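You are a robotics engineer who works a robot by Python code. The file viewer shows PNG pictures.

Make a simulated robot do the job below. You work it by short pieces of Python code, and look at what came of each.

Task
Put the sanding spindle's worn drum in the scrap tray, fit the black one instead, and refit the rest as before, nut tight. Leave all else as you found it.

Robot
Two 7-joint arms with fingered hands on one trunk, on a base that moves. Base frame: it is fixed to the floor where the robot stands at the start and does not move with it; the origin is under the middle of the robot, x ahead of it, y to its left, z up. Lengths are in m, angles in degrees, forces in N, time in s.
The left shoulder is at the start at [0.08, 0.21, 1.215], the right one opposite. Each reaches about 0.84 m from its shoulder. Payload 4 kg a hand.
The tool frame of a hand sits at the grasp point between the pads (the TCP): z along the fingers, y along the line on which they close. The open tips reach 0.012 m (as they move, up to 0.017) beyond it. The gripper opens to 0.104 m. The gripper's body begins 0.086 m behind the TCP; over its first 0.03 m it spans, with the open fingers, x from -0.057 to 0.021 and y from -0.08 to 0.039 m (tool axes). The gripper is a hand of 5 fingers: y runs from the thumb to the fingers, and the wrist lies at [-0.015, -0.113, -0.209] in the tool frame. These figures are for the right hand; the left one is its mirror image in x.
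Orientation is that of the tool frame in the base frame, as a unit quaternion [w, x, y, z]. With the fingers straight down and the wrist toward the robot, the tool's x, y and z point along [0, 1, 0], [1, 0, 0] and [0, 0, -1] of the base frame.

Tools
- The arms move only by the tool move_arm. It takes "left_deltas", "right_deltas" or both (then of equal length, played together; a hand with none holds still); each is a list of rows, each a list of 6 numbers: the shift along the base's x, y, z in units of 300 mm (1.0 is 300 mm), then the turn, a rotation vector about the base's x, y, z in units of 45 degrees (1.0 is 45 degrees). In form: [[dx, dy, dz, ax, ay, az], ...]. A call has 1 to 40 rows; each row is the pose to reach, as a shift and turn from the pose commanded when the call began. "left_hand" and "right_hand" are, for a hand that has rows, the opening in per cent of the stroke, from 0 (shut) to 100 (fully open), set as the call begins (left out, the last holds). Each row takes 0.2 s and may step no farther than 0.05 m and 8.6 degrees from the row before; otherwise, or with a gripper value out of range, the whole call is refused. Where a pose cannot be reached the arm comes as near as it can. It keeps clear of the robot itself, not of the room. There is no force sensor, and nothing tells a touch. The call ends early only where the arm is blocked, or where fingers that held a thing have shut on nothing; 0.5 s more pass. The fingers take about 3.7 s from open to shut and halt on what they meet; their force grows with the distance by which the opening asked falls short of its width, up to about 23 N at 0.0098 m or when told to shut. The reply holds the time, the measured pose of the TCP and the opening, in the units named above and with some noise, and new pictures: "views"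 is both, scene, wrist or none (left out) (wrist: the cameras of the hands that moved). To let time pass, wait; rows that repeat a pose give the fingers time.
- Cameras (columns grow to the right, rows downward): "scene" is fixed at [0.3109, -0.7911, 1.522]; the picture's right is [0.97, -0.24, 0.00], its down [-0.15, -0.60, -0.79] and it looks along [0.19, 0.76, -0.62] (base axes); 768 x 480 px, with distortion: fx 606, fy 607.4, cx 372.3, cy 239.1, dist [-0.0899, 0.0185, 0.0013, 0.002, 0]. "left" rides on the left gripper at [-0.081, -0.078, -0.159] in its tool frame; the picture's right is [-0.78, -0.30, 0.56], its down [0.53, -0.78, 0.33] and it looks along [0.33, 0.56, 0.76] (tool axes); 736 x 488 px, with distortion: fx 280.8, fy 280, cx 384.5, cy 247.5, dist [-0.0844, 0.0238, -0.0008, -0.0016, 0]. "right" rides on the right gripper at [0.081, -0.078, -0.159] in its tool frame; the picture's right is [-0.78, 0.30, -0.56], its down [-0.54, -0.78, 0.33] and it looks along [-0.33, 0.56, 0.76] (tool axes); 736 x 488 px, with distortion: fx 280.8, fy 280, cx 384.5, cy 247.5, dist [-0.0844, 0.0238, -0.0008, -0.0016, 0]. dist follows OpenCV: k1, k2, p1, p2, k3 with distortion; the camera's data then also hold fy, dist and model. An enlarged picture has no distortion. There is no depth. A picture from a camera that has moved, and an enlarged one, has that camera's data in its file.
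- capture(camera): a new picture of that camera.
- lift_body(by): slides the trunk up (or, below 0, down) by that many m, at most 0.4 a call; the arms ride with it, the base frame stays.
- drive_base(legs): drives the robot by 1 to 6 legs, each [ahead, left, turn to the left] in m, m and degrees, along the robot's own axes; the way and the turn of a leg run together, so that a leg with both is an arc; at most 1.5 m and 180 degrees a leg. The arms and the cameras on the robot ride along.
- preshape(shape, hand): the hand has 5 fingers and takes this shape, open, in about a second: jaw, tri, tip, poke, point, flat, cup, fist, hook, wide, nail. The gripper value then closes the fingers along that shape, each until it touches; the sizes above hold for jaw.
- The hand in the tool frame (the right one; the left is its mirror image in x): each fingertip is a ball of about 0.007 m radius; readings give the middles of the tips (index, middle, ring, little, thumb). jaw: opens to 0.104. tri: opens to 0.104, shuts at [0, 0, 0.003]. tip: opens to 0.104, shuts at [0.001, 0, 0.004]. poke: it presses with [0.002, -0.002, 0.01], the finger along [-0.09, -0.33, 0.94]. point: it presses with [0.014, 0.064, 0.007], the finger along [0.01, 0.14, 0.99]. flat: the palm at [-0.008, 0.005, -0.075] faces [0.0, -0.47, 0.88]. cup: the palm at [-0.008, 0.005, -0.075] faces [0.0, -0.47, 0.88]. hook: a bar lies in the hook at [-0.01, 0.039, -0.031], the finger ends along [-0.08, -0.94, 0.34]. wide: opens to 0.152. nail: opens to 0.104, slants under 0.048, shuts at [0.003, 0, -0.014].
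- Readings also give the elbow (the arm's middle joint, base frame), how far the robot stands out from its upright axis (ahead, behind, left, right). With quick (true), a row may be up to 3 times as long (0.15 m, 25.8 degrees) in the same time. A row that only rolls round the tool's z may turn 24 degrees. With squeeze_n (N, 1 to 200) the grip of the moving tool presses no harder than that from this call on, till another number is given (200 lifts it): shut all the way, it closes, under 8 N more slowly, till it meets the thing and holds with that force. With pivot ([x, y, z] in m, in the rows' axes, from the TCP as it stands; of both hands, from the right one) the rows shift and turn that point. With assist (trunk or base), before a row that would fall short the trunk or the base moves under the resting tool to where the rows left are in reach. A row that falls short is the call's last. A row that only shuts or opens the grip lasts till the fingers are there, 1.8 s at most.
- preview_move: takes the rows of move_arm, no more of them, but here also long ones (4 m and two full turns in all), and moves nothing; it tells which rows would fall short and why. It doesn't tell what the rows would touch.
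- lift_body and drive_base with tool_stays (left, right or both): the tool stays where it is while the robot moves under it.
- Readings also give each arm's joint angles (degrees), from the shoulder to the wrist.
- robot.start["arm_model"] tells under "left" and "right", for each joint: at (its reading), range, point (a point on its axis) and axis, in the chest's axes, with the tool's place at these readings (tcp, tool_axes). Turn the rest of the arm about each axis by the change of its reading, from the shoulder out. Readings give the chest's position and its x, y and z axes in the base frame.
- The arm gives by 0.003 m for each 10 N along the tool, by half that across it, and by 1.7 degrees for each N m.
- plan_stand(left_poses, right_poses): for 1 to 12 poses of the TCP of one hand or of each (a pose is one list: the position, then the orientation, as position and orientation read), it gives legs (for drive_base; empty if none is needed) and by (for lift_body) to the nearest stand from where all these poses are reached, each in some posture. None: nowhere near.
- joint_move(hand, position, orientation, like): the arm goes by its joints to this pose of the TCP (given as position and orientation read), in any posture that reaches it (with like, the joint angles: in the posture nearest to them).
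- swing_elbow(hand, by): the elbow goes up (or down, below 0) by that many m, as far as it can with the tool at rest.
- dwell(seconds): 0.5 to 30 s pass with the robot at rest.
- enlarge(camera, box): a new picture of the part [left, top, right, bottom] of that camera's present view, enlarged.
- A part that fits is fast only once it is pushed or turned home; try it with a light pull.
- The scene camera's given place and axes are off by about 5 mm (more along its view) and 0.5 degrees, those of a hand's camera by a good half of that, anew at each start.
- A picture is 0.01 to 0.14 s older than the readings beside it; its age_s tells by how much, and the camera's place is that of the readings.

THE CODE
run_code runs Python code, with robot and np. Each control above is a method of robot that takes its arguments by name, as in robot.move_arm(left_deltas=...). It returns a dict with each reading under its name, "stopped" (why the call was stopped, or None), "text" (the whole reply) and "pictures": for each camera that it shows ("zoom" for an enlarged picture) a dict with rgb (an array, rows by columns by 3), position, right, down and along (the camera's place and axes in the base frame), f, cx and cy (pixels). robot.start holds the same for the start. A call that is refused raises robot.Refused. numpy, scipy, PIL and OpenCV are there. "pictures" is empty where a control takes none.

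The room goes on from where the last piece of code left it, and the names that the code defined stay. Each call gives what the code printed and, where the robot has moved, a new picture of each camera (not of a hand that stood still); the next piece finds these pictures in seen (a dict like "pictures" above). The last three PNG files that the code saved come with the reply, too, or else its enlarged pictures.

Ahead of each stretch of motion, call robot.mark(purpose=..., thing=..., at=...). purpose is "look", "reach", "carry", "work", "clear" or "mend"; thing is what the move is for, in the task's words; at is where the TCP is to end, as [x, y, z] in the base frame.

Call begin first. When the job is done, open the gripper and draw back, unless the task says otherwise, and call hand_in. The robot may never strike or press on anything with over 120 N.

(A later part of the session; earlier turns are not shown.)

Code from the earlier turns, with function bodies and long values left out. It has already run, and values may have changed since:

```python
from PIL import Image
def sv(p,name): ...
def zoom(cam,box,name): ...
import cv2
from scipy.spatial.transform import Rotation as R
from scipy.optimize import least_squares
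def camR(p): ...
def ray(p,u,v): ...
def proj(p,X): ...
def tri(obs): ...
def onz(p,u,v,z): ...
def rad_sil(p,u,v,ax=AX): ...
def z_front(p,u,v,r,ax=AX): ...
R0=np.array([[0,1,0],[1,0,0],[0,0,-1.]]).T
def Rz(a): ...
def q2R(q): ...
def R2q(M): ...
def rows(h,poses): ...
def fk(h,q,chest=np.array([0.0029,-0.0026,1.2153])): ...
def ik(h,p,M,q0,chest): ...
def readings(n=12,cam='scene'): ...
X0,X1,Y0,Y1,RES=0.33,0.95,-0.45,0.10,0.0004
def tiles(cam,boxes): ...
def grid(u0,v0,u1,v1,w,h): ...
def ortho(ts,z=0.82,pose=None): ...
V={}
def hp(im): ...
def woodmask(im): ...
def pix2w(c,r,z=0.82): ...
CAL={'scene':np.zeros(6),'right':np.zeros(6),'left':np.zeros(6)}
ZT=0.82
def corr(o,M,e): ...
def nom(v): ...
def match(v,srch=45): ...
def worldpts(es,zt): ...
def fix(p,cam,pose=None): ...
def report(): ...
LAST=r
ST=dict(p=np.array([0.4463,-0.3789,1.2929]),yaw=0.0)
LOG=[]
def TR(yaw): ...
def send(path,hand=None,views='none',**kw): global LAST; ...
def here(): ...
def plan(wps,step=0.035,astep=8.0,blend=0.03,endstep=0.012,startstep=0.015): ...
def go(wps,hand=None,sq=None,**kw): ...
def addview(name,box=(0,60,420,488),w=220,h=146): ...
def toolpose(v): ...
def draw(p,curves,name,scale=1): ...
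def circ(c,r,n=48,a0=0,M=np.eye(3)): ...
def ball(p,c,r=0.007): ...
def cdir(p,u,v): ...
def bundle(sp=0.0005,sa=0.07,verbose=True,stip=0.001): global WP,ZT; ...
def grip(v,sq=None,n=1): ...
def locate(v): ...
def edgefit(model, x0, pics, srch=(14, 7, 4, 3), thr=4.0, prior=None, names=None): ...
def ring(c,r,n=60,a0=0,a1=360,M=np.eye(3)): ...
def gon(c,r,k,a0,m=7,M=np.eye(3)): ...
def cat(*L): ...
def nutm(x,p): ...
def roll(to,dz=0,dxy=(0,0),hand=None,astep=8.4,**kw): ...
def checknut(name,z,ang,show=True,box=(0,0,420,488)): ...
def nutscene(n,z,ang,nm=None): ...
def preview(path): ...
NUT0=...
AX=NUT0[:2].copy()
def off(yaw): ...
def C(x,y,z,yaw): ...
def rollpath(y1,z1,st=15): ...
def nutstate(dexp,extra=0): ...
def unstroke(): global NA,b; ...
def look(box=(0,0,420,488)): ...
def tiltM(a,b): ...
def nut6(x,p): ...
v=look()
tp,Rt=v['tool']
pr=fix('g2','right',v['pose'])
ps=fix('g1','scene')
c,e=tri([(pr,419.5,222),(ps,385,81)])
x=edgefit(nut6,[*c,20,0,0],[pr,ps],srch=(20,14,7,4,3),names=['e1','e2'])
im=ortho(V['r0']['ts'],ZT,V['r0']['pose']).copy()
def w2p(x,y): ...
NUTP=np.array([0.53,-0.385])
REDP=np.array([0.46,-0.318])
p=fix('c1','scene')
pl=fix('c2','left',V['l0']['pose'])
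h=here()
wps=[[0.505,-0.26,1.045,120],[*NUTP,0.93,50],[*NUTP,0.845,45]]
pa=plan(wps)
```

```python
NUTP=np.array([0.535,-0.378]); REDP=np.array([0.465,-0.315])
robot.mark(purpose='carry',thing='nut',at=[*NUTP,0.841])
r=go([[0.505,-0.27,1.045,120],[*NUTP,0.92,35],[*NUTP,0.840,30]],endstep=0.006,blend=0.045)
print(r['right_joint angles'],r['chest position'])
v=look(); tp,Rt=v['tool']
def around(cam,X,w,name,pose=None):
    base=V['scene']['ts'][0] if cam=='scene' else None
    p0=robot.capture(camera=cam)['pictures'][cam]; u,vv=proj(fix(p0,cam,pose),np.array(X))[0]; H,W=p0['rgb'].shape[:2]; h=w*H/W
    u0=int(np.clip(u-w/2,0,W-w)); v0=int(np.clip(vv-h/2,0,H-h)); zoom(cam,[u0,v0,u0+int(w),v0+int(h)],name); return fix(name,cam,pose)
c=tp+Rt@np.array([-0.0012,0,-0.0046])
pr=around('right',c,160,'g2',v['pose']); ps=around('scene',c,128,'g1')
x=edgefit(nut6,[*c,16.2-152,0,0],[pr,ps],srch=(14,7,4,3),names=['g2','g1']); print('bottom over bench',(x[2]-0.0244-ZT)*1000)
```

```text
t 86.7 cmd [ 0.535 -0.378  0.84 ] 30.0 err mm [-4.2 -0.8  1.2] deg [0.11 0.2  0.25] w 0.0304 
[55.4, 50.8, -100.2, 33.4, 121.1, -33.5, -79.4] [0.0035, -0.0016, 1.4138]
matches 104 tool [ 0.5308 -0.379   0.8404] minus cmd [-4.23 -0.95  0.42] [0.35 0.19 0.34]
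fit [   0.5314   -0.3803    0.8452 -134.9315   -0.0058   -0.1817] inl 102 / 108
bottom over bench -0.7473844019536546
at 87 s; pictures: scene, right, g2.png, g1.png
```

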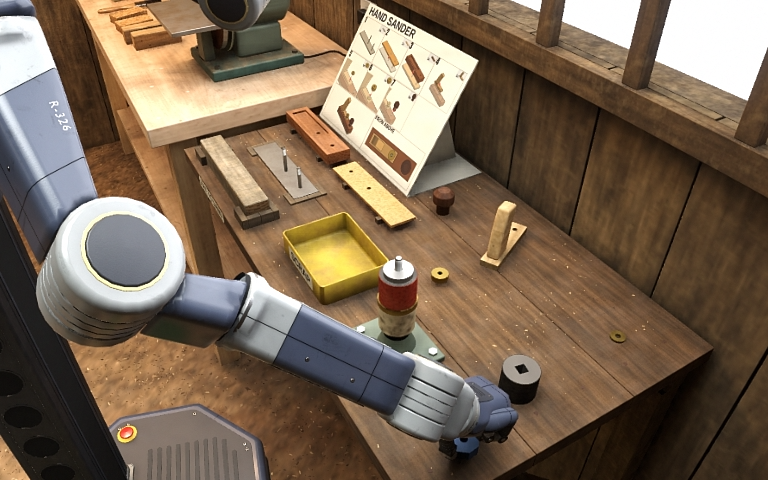

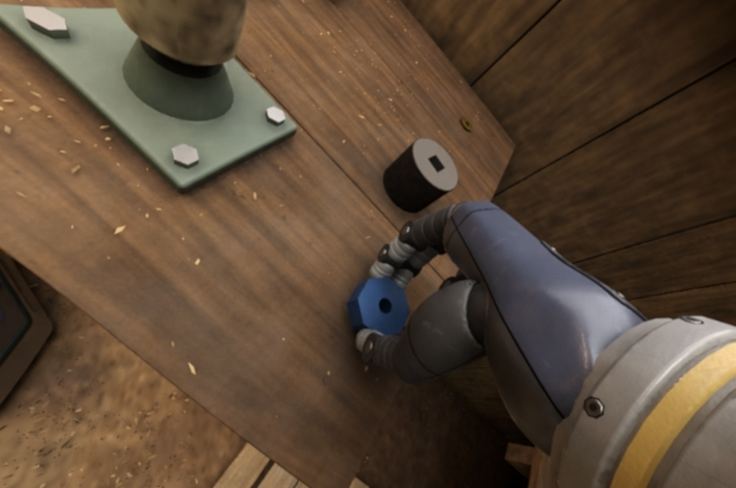

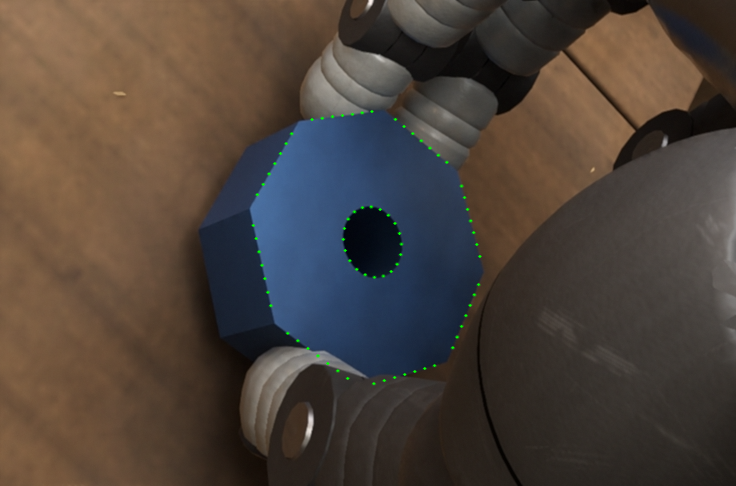

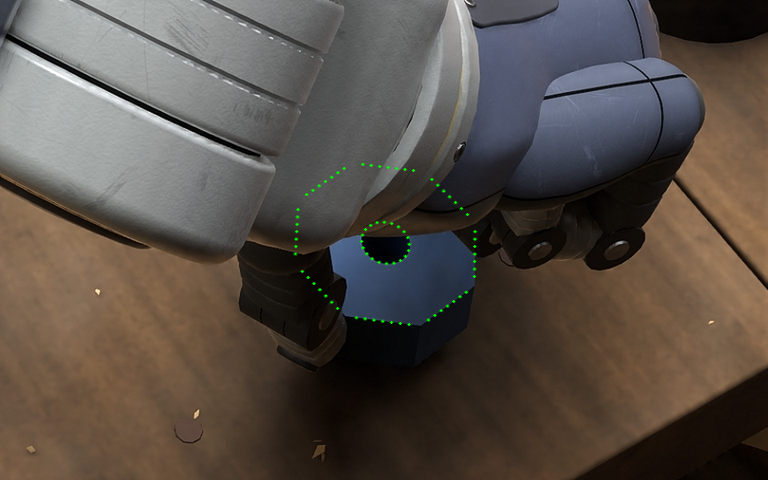

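```python
NUTCMD=here()
robot.mark(purpose='clear',thing='nut',at=[0.531,-0.379,0.90])
grip(50)
robot.mark(purpose='reach',thing='red drum with washer',at=[*AX,0.960])
OR=np.array([-0.0028,0.002,0.0015])
h=here(); t=np.r_[AX,0.960]-OR
r=go([[h[0],h[1],0.92,28],[0.51,-0.29,1.04,20],[t[0],t[1],1.04,15],[*t,15]],hand=72,blend=0.035)
print(r['right_joint angles'])
v=look(); tp,Rt=v['tool']
pr=around('right',[*AX,0.97],170,'g2',v['pose']); ps=around('scene',[*AX,0.96],140,'g1')
```

```text
t 88.8 cmd [ 0.535 -0.378  0.84 ] 30.0 err mm [-3.2 -0.8  1.8] deg [0.11 0.2  0.25] w 0.052 
[[0.0093, 0.0327, 0.0035], [-0.0088, 0.0329, 0.004], [-0.0002, -0.034, 0.0034]]
t 93.9 cmd [ 0.4983 -0.1898  0.9585] 15.0 err mm [-2.4  1.5  1. ] deg [0.12 0.34 0.11] w 0.0735 
[37.2, 7.9, -37.2, 90.4, 14.9, -61.1, -16.8]
matches 110 tool [ 0.4965 -0.1882  0.9591] minus cmd [-1.79  1.57  0.62] [0.18 0.27 0.16]
at 94 s; pictures: scene, right, g2.png, g1.png
```

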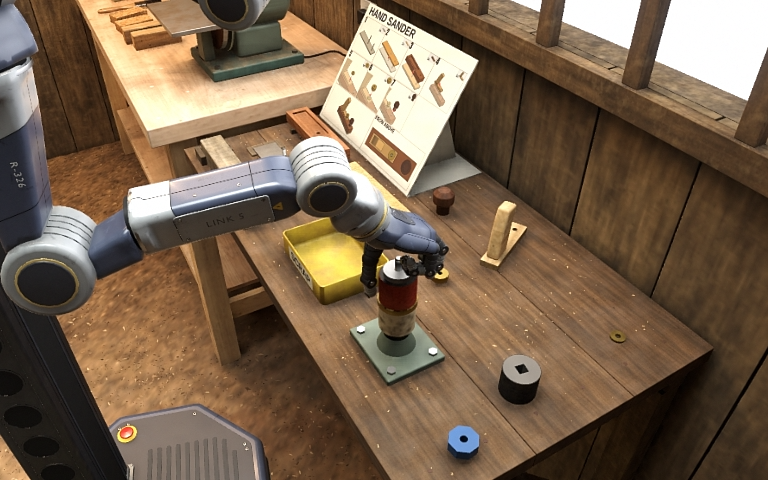

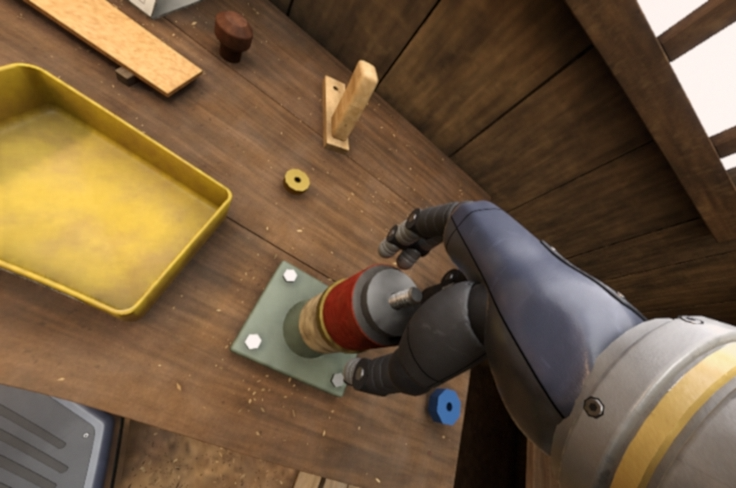

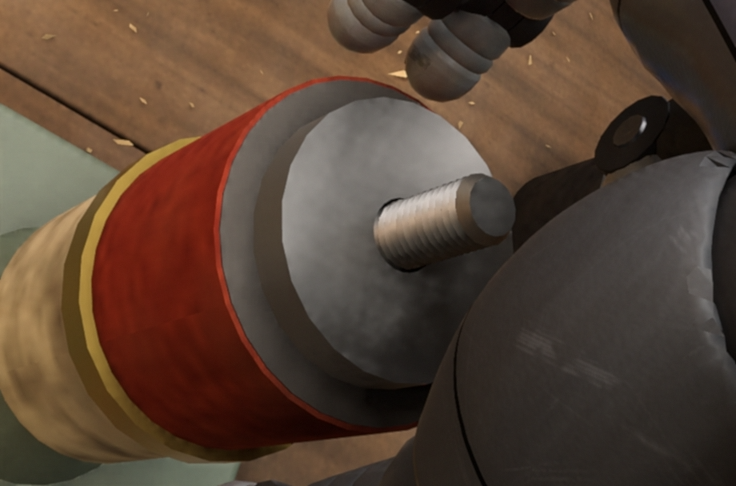

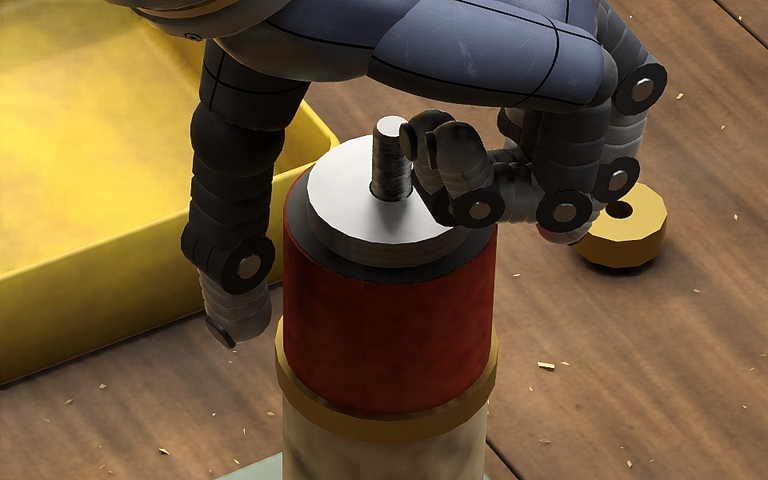

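```python
def arc(p,c,r,half=80,n=40,M=np.eye(3)):
    d=(p['position']-np.array(c))@M; a=np.degrees(np.arctan2(d[1],d[0])); return ring(c,r,n,a-half,a+half,M)
def sides(p,c,r,H,M=np.eye(3),n=14):
    d=(p['position']-np.array(c))@M; a=np.arctan2(d[1],d[0]); da=np.arccos(min(1,r/np.hypot(d[0],d[1]))); P=[]
    for s in(-1,1):
        P+=[np.array(c)+M@np.array([r*np.cos(a+s*da),r*np.sin(a+s*da),-t*H]) for t in np.linspace(0.08,0.92,n)]
    return np.array(P),np.tile(M[:,2],(2*n,1))
RD=0.0270; HD=0.0446
def drum(x,p):
    M=tiltM(x[3],x[4]); c=np.array(x[:3]); return cat(ring(c,RD,60,M=M),arc(p,c-M[:,2]*HD,RD,M=M),sides(p,c,RD,HD,M))
def redm(x,p):
    M=tiltM(x[3],x[4]); c=np.array(x[:3]); w=c+M@np.array([x[5],x[6],0.008]); d=(p['position']-c)@M; a=np.degrees(np.arctan2(d[1],d[0]))
    return cat(ring(c,0.0262,40,a-110,a+110,M),arc(p,c-M[:,2]*HD,RD,M=M),sides(p,c,RD,HD,M),ring(w,0.0209,60,M=M))
def f0(x,p):
    c=np.array(x[:3]); d=(p['position']-c); a=np.degrees(np.arctan2(d[1],d[0]))
    return cat(ring(c,x[5],40,a-110,a+110),arc(p,c-[0,0,x[3]],x[4]),sides(p,c,x[4],x[3]),ring(c+[0,0,x[6]],0.0209,60))
x=edgefit(f0,[*AX,0.971,0.045,0.027,0.0262,0.008],[pr,ps],srch=(6,3,3),names=['e1'])
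r=send([here()+[-0.0007,0.0003,0,0]]*1,0,squeeze_n=14); print(r['right_fingertips'])
```

```text
fit [ 0.4955 -0.1881  0.9705  0.0442  0.0269  0.0261  0.0083] inl 253 / 274
t 95.8 cmd [ 0.4976 -0.1895  0.9585] 15.0 err mm [-1.8  1.5  2.1] deg [0.12 0.34 0.11] w 0.0471 
[[0.009, 0.0303, 0.0042], [-0.0094, 0.0294, 0.0029], [-0.0249, -0.0071, -0.0616], [-0.0358, -0.0082, -0.0669], [0.0006, -0.0332, 0.0025]]
at 96 s; pictures: scene, right, e1.png
```

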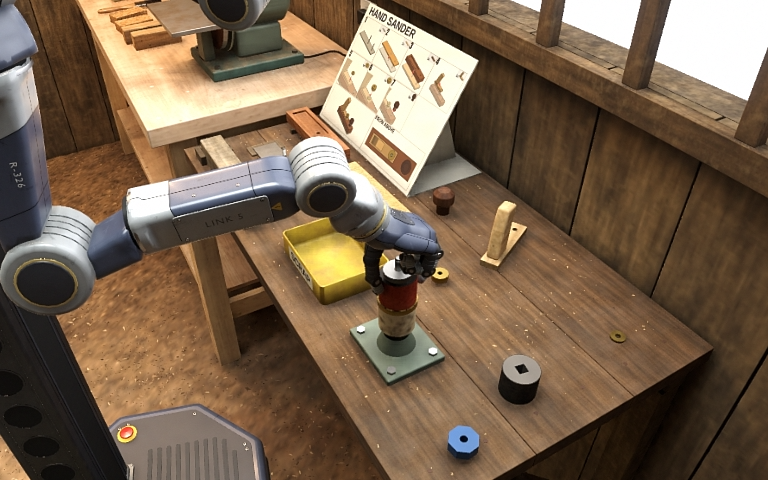

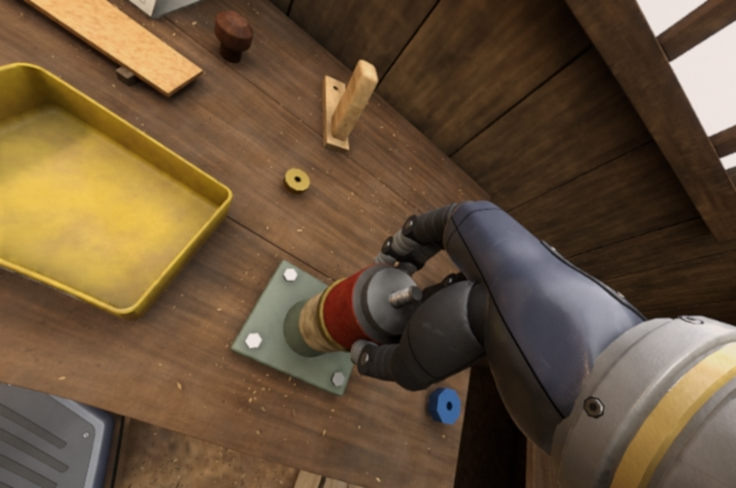

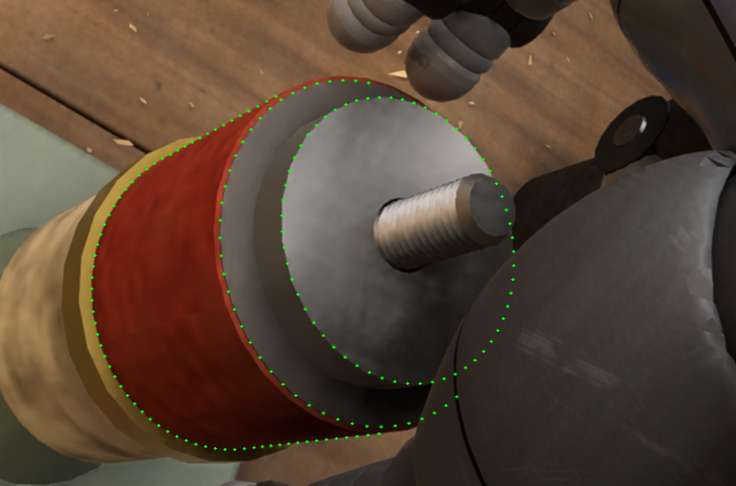

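```python
RD=0.0269; HD=0.0442
def redm(x,p):
    M=tiltM(x[3],x[4]); c=np.array(x[:3]); w=c+M@np.array([x[5],x[6],0.0083]); d=(p['position']-c)@M; a=np.degrees(np.arctan2(d[1],d[0]))
    return cat(ring(c,0.0261,40,a-110,a+110,M),arc(p,c-M[:,2]*HD,RD,M=M),sides(p,c,RD,HD,M),ring(w,0.0209,60,M=M))
def seered(inhand,tilt=(0,0),wo=(0,0),srch=(14,7,4,3),dzs=0.03):
    global v,tp,Rt,pr,ps
    v=look(); tp,Rt=v['tool']; c=tp+Rt@inhand
    pr=around('right',c-[0,0,0.01],170,'g2',v['pose']); ps=around('scene',c-[0,0,dzs],150,'g1')
    x=edgefit(redm,[*c,*tilt,*wo],[pr,ps],srch=srch,names=['g2','g1']); ih=(x[:3]-tp)@Rt; print('in hand',ih*1000,'bottom',x[:3]-tiltM(x[3],x[4])[:,2]*HD); return x,ih
x,ih=seered(np.array([0,0,-0.0113])); REDGRIP=(here(),tp.copy(),Rt.copy(),x.copy(),pr)
robot.mark(purpose='carry',thing='red drum with washer',at=[*REDP,0.855])
h=here(); r=go([h+[0,0,0.088,0]],step=0.012,startstep=0.006)
x,ih=seered(ih)
```

```text
matches 112 tool [ 0.4957 -0.1885  0.9591] minus cmd [-1.89  0.98  0.64] [0.18 0.25 0.14]
fit [ 0.4955 -0.1881  0.9705 -0.0352  0.0896 -0.0001  0.0001] inl 213 / 245
in hand [  0.5489  -0.1581 -11.3949] bottom [ 0.4954 -0.1881  0.9263]
t 98.7 cmd [ 0.4976 -0.1895  1.0465] 15.0 err mm [-2.6  2.5  1. ] deg [0.12 0.34 0.11] w 0.0456 
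matches 151 tool [ 0.4948 -0.1879  1.0476] minus cmd [-2.81  1.62  1.15] [0.11 0.28 0.16]
fit [ 0.4944 -0.1875  1.0585  0.1733 -0.0606 -0.0001  0.    ] inl 245 / 267
in hand [  0.5243  -0.3256 -10.8121] bottom [ 0.4944 -0.1873  1.0143]
at 99 s; pictures: scene, right, g2.png, g1.png
```

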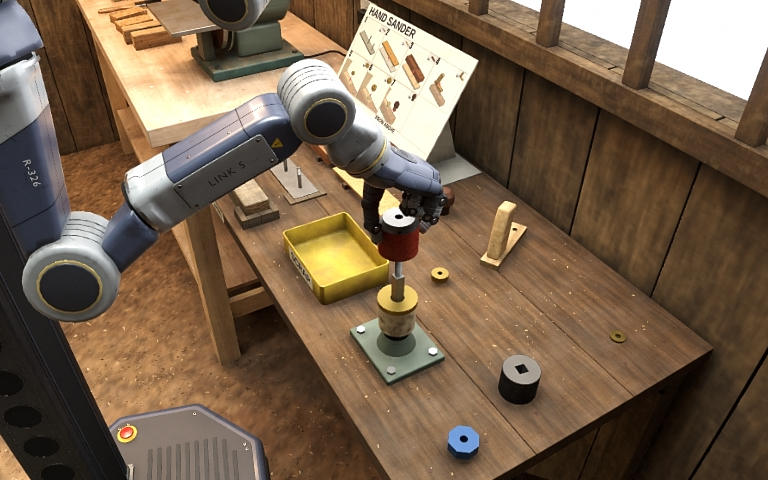

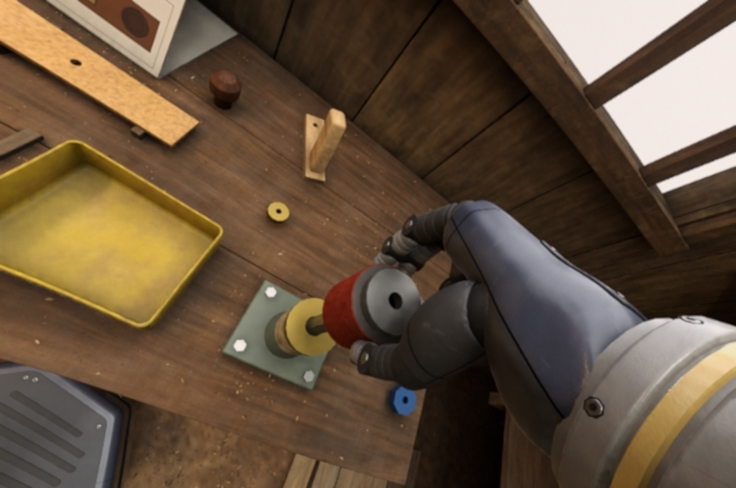

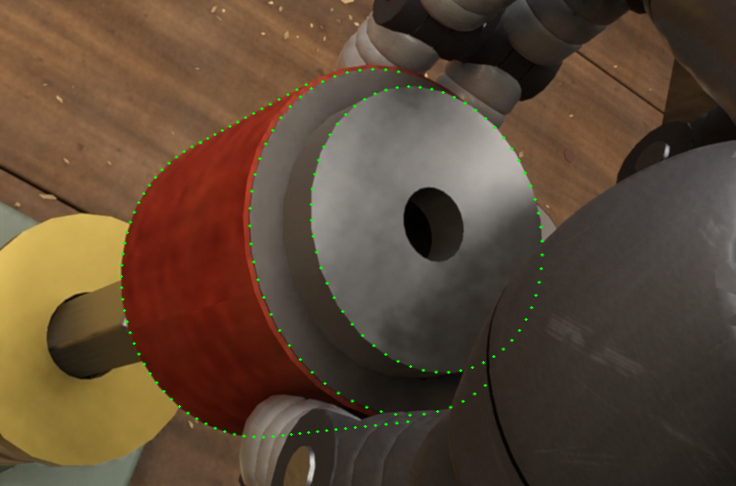

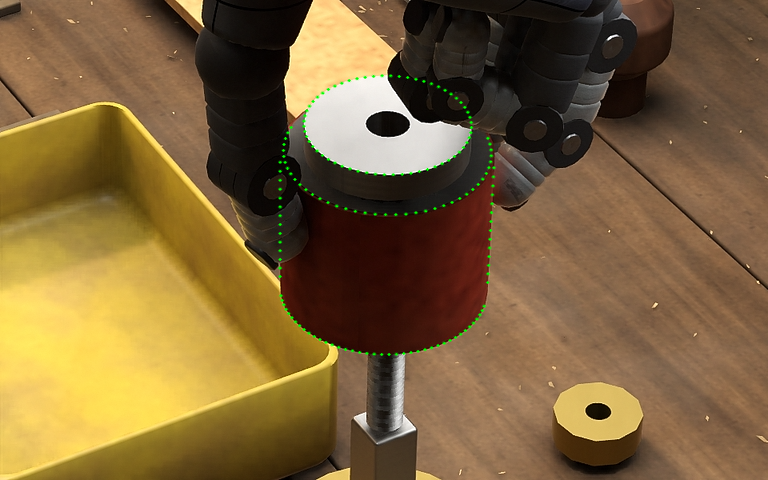

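```python
h=here()
r=go([[REDP[0]+0.003,REDP[1],h[2],15],[REDP[0]+0.003,REDP[1],0.8532,15]],step=0.03,endstep=0.005,startstep=0.012,blend=0.07)
x,ih=seered(ih,dzs=0.01)
zoom('scene',[336,248,464,328],'s1')
```

```text
t 101.5 cmd [ 0.468  -0.315   0.8532] 15.0 err mm [-1.2  2.3  2. ] deg [0.14 0.18 0.11] w 0.0446 
matches 87 tool [ 0.4677 -0.3131  0.8551] minus cmd [-0.33  1.88  1.86] [0.17 0.19 0.15]
fit [ 0.4669 -0.3123  0.8657 -0.5372 -0.8292  0.0008 -0.0003] inl 174 / 238
in hand [  1.0615  -0.5538 -10.6814] bottom [ 0.4675 -0.3127  0.8215]
at 102 s; pictures: scene, right, g2.png, g1.png, s1.png
```

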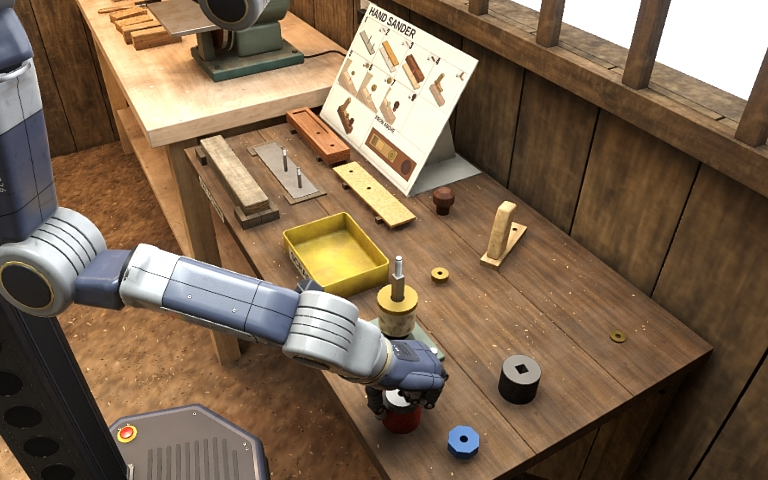

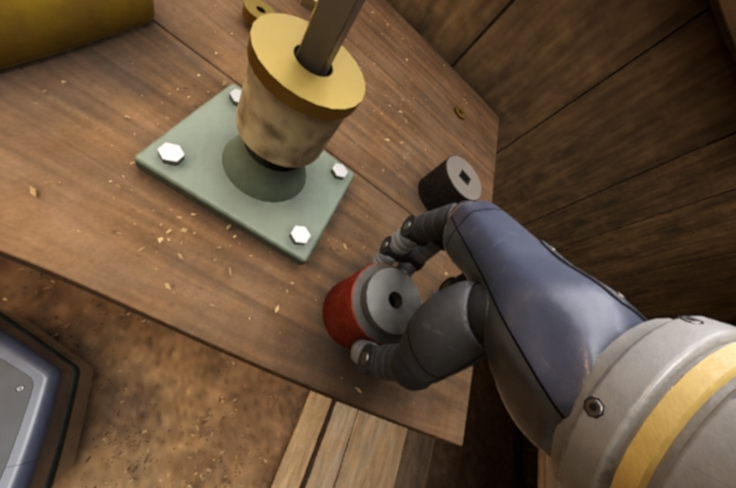

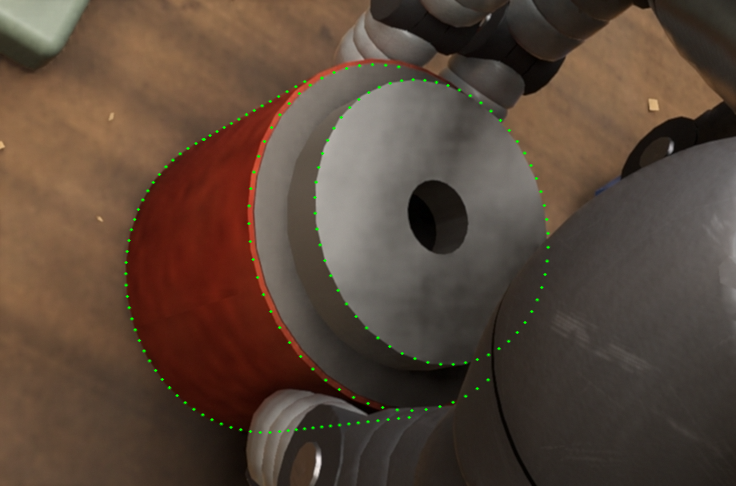

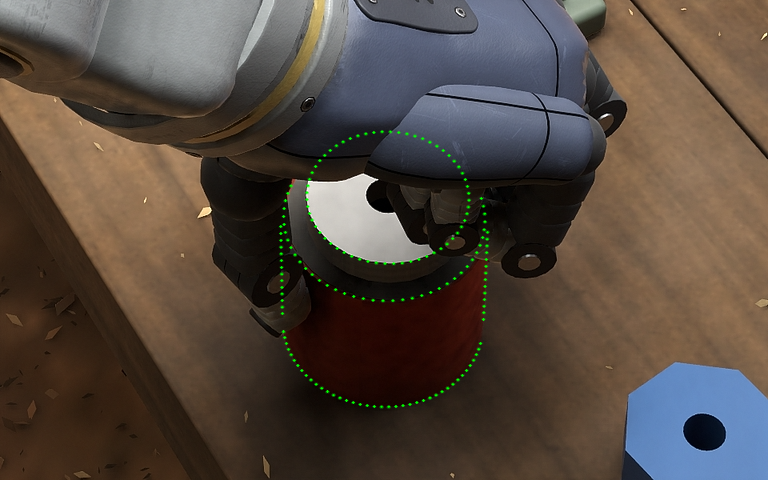

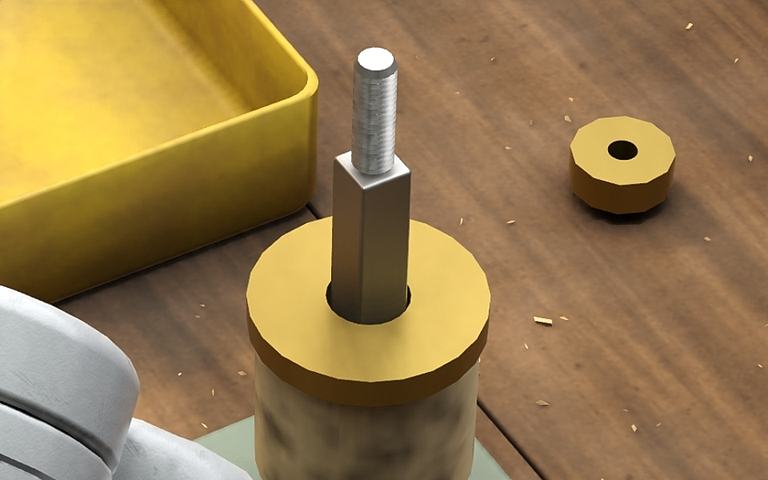

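```python
REDSET=(here(),tp.copy(),Rt.copy(),x.copy(),pr)
zoom('right',[240,0,400,110],'s2'); p2=fix('s2','right',v['pose'])
def lookL():
    v=dict(cam='left',ts=tiles('left',grid(440,140,736,440,180,120))); n=match(v,25)
    o0,M0=corr(*nom(v),CAL['left']); idx=list(v['m']); D=np.array([v['m'][i] for i in idx])
    def f(e):
        o,M=corr(o0,M0,e); c=(WP[idx]-o)@M; return np.r_[((c-D*np.linalg.norm(c,axis=1)[:,None])/0.0002).ravel(),e[:3]/0.001,e[3:]/0.002]
    e=least_squares(f,np.zeros(6),loss='cauchy',x_scale=0.001).x; print('left matches',n); return corr(o0,M0,e)
LP=lookL(); p3=around('left',[*AX,0.95],80,'s3',LP); p1=fix('s1','scene')
pts=[onz(p1,u,w,0.961) for u,w in[(334,159),(362,187),(411,171)]]; print(pts)
for z in(0.958,0.96,0.962,0.964): print(z,(onz(p1,334,159,z)+onz(p1,411,171,z))/2)
```

```text
left matches 198
[array([ 0.4895, -0.1773,  0.961 ]), array([ 0.4932, -0.1883,  0.961 ]), array([ 0.5057, -0.1858,  0.961 ])]
0.958 [ 0.4986 -0.1783  0.958 ]
0.96 [ 0.498  -0.1805  0.96  ]
0.962 [ 0.4973 -0.1826  0.962 ]
0.964 [ 0.4966 -0.1848  0.964 ]
at 102 s; pictures: s2.png, s3.png
```

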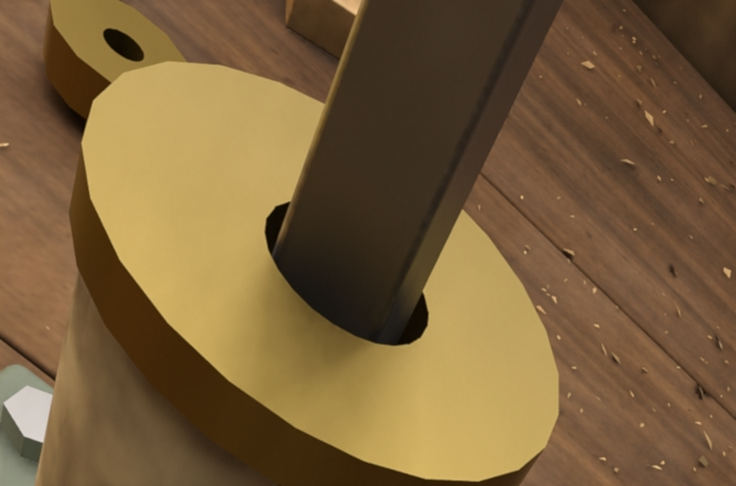

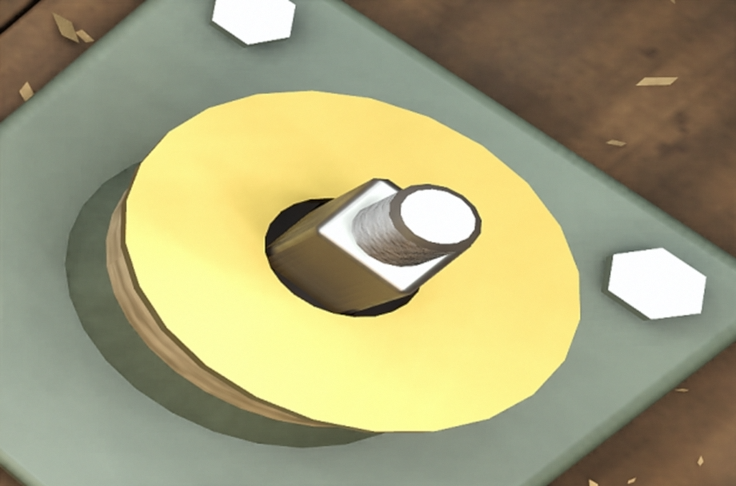

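```python
print('stud',tri([(p1,375.5,59),(p3,438,214)]))
print('corner',tri([(p1,411,171),(p3,381,178)]),tri([(p1,334,159),(p3,403,293)]))
P=np.array([onz(p3,u,w,0.967) for u,w in[(381,178),(317,229),(403,293)]]); print(P,np.degrees(np.arctan2(*np.diff(P,axis=0)[:,[1,0]].T)),np.linalg.norm(np.diff(P,axis=0),axis=1))
def sq(x,p): return gon(x[:3],x[4]/np.sqrt(2),4,x[3]+45,m=12)
for pp in([p1],[p3],[p1,p3]):
    xs=edgefit(sq,[*AX,0.967,15.4,0.0125],pp,srch=(5,3,3),names=['e1','e2'],prior=lambda y:(y[:2]-AX)/0.00002)
def spm(x,p): return cat(ring(x[:3],x[3],60),arc(p,x[:3],x[4],100,30),arc(p,np.array(x[:3])-[0,0,x[5]],x[3],60))
SP0=edgefit(spm,[*AX,0.9263,0.029,0.01,0.008],[p1,p2,p3],srch=(10,5,3))
pb=[fix('a3','scene'),fix('b2','left',V['l0']['pose']),fix('b3','right',V['r0']['pose'])]
BLK=edgefit(sq,[0.6416,-0.3082,0.866,4.7,0.0146],pb,srch=(5,3,3),names=['e3'])
print(np.degrees(np.arctan2(-0.2229+0.2418,0.5422-0.4732)),np.degrees(np.arctan2(0.4732-0.4488,-0.1534+0.2418)))
for u in (332.5,409.5): 
    o,d=ray(p1,u,230); n=np.array([-d[1],d[0]]);n/=np.linalg.norm(n); print((AX-o[:2])@n, np.degrees(np.arctan2(n[1],n[0])))
for u,w in ((323,110),(509,110)): 
    o,d=ray(p2,u,w); n=np.array([-d[1],d[0]]);n/=np.linalg.norm(n); print((AX-o[:2])@n, np.degrees(np.arctan2(n[1],n[0])))
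```

```text
stud (array([ 0.4955, -0.1878,  0.9987]), array([0.1549, 0.1549]))
corner (array([ 0.5034, -0.1922,  0.967 ]), array([0.3205, 0.3205])) (array([ 0.4876, -0.1833,  0.9665]), array([0.209, 0.209]))
[[ 0.5031 -0.1921  0.967 ]
 [ 0.4998 -0.1801  0.967 ]
 [ 0.4874 -0.1832  0.967 ]] [ 105.1061 -165.9778] [0.0125 0.0128]
fit [ 0.4957 -0.1878  0.9671 14.7404  0.0127] inl 37 / 44
fit [ 0.4953 -0.1878  0.9657 15.3317  0.0124] inl 36 / 40
fit [ 0.4956 -0.1877  0.9671 15.335   0.0129] inl 58 / 74
fit [ 0.4954 -0.188   0.926   0.0288  0.01    0.008 ] inl 247 / 338
fit [ 0.6416 -0.308   0.866   4.9565  0.0146] inl 144 / 144
15.318335793454574 15.430468666732255
-0.008655504153566342 163.89222430764198
0.009313701829596831 162.24869646496654
-0.008131014471807186 121.78763590249608
0.008022969643300269 115.08083223172858
at 102 s; pictures: e1.png, e2.png, e3.png
```

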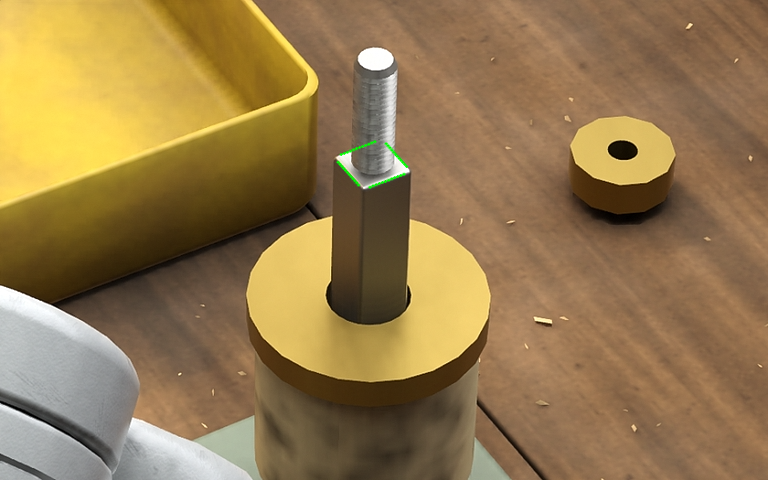

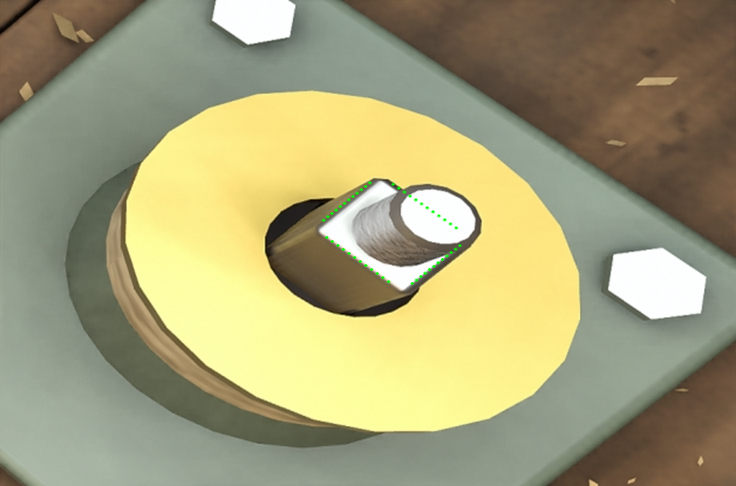

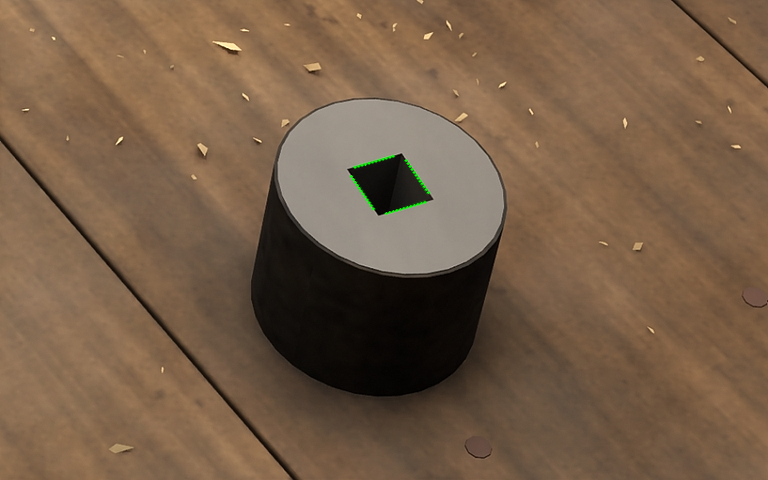

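```python
def ontoolx(p,u,w,xx,tp,Rt):
    o,d=ray(p,u,w); o=(o-tp)@Rt; d=d@Rt; return o+d*(xx-o[0])/d[0]
for xx in(-0.014,-0.017,-0.02): print(ontoolx(pr,657,147,xx,tp,Rt))
print(LAST['right_fingertips'])
pl=around('left',tp+[0,0,0.04],130,'s3',LP)
zoom('right',[380,220,500,330],'s2')
```

```text
[-0.014   0.0129 -0.0462]
[-0.017   0.0156 -0.0427]
[-0.02    0.0183 -0.0392]
[[0.0103, 0.0302, 0.0041], [-0.0086, 0.0289, 0.0038], [-0.0257, -0.0047, -0.0659], [-0.0367, -0.0059, -0.0706], [0.0006, -0.0332, 0.0025]]
at 102 s; pictures: s3.png, s2.png
```

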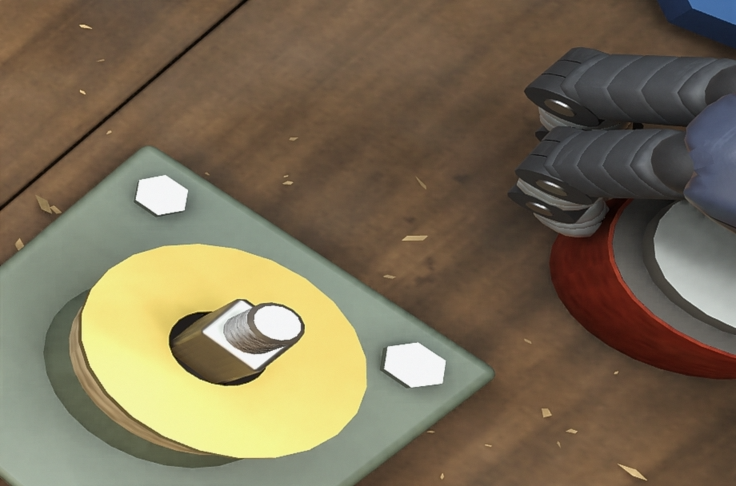

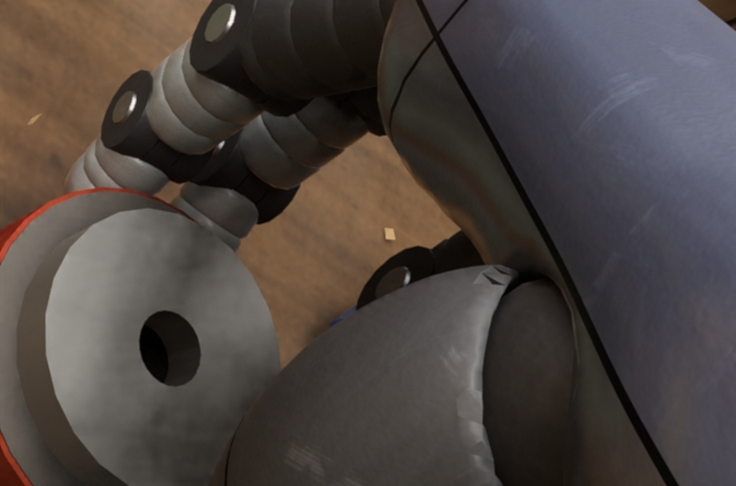

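```python
ST['t']=0.0; ST['c']=np.zeros(2)
def here(): return np.r_[ST['p'],ST['yaw'],ST['t'],ST['c']]
def full(w): w=np.array(w,float); return np.r_[w,np.zeros(7-len(w))]
def RR(w): w=full(w); return tiltM(w[5],w[6])@Rz(w[3])@R0@R.from_euler('y',w[4],degrees=True).as_matrix()
def mkrows(path):
    h=here(); out=[]; prev=np.zeros(3)
    for w in path:
        w=full(w); rv=R.from_matrix(RR(w)@RR(h).T).as_rotvec(degrees=True); n=np.linalg.norm(rv)
        if n>1e-6:
            alt=rv*(1-360/n)
            if np.linalg.norm(alt-prev)<np.linalg.norm(rv-prev): rv=alt
        prev=rv; out.append([float(x) for x in np.r_[(w[:3]-h[:3])/0.3,rv/45]])
    return out
def preview(path): return robot.preview_move(right_deltas=mkrows(path))['text'].split('\n')[0]
def send(path,hand=None,**kw):
    global LAST
    if hand is not None: kw['right_hand']=float(hand)
    r=robot.move_arm(right_deltas=mkrows(path),**kw); LAST=r; w=full(path[-1])
    ST['p']=w[:3].copy(); ST['yaw']=float(w[3]); ST['t']=float(w[4]); ST['c']=w[5:7].copy()
    dp=(np.array(r['right_position'])-ST['p'])*1000; dr=R.from_matrix(q2R(r['right_orientation'])@RR(w).T).as_rotvec(degrees=True)
    LOG.append((w,dp,dr,r['right_grip_width']))
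    print('t',r['time'],'cmd',w,'err mm',dp.round(1),'deg',dr.round(2),'w',r['right_grip_width'],'STOPPED '+str(r['stopped']) if r['stopped'] else '')
    if r['stopped']: print(r['text']); raise RuntimeError('stopped')
    return r
def plan(wps,step=0.035,astep=8.0,blend=0.03,endstep=0.012,startstep=0.015):
    P=[here()]+[full(w) for w in wps]; D=[P[0]]
    for i in range(1,len(P)-1):
        la=np.linalg.norm((P[i]-P[i-1])[:3]); lb=np.linalg.norm((P[i+1]-P[i])[:3]); b=min(blend,la*0.5,lb*0.5)
        A=P[i]+(P[i-1]-P[i])*b/max(la,1e-9); B=P[i]+(P[i+1]-P[i])*b/max(lb,1e-9)
        D+=[(1-t)**2*A+2*t*(1-t)*P[i]+t*t*B for t in np.linspace(0,1,12)]
    D=np.array(D+[P[-1]]); dd=np.diff(D,axis=0)
    s=np.r_[0,np.cumsum(np.maximum(np.linalg.norm(dd[:,:3],axis=1)/step,(np.linalg.norm(dd[:,3:5],axis=1)+np.linalg.norm(dd[:,5:],axis=1))/astep)+1e-9)]; L=s[-1]
    ss=np.linspace(0,L,600); vv=np.minimum(1,np.minimum(np.sqrt(min(1,startstep/step*0.6)**2+0.7*ss),np.sqrt(min(1,endstep/step*0.6)**2+0.5*(L-ss))))
    T=np.r_[0,np.cumsum(np.diff(ss)/(0.5*(vv[1:]+vv[:-1])))]; n=max(1,int(np.ceil(T[-1])))
    sk=np.interp(np.linspace(0,T[-1],n+1)[1:],T,ss)
    return np.array([np.interp(sk,s,D[:,j]) for j in range(7)]).T
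GC=np.array([0.0004,-0.0003,0.0035])
def G(c,yaw,t=0,o=(0,0,0)):
    w=full([0,0,0,yaw,t]); w[:3]=np.array(c)-RR(w)@GC-np.array(o); return w
AX=np.array([0.4955,-0.1879])
TRAYP=np.array([0.442,0.0208])+0.02*np.array([-0.249,0.969])
OW=np.array([-0.0016,0.0015,0.0012])
gw=G([*AX,0.9012],-35,35,OW); xt=np.array([0.574,0.819,0]); h=here()
W1=[h+[0,0,0.06,-5,3,0,0],gw+np.r_[-0.065*xt+[0,0,0.02],0,0,0,0],gw]
print(preview(W1+[gw+[0,0,0.14,0,0,0,0],G([*TRAYP,1.0],-35,35),G([*TRAYP,0.852],-35,35),G([*TRAYP,1.0],-35,35),G([0.6,-0.2,1.06],-45,35),G([0.6416,-0.308,0.95],-45.4,35),G([0.6416,-0.308,0.85],-45.4,35)]))
```

```text
every row is in reach
at 102 s; pictures: scene
```

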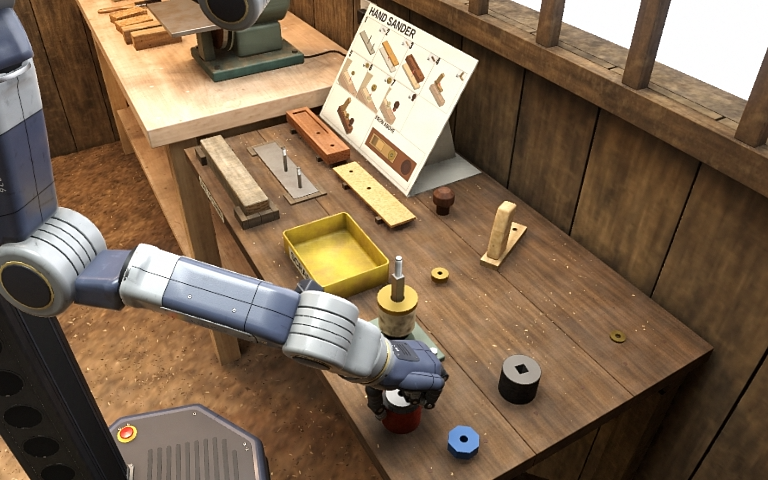

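```python
robot.mark(purpose='clear',thing='red drum with washer',at=[*REDP,0.915])
grip(66)
v=look(); tp,Rt=v['tool']; prel=around('right',tp,170,'rel',v['pose'])
robot.mark(purpose='reach',thing='worn drum',at=[*AX,0.904])
h=here()
W1=[h+[0,0,0.068,-6,4,0,0],gw+np.r_[-0.062*xt+[0,0,0.018],0,0,0,0],gw]
r=go(W1,hand=75,step=0.025,blend=0.025,endstep=0.008); print(r['right_joint angles'],r['right_elbow'])
v=look(); tp,Rt=v['tool']; print('grasp centre',tp+Rt@GC)
pr=around('right',[*AX,0.92],240,'g2',v['pose']); ps=around('scene',[*AX,0.93],170,'g1'); pl=around('left',[*AX,0.92],130,'g3',LP)
```

```text
t 103.0 cmd [ 0.468  -0.315   0.8532 15.      0.      0.      0.    ] err mm [-0.4  2.3  1.2] deg [0.12 0.34 0.11] w 0.07 
[[0.0094, 0.0407, 0.0037], [-0.0088, 0.0405, 0.0044], [0.0, -0.0419, 0.0028]]
matches 85 tool [ 0.4675 -0.3124  0.8541] minus cmd [-0.46  2.6   0.85] [0.19 0.23 0.13]
t 106.0 cmd [  0.496   -0.1915   0.9026 -35.      35.       0.       0.    ] err mm [-2.4  0.1  2.9] deg [-0.09  0.17  0.09] w 0.0801 
[55.6, -9.0, -41.9, 82.8, 16.5, -30.0, 19.5] [0.0355, -0.1672, 1.12]
matches 165 tool [ 0.4946 -0.1902  0.9045] minus cmd [-1.38  1.33  1.86] [ 28.62 -20.04   0.09]
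grasp centre [ 0.4957 -0.1881  0.9019]
at 106 s; pictures: scene, right, g2.png, g1.png, g3.png
```

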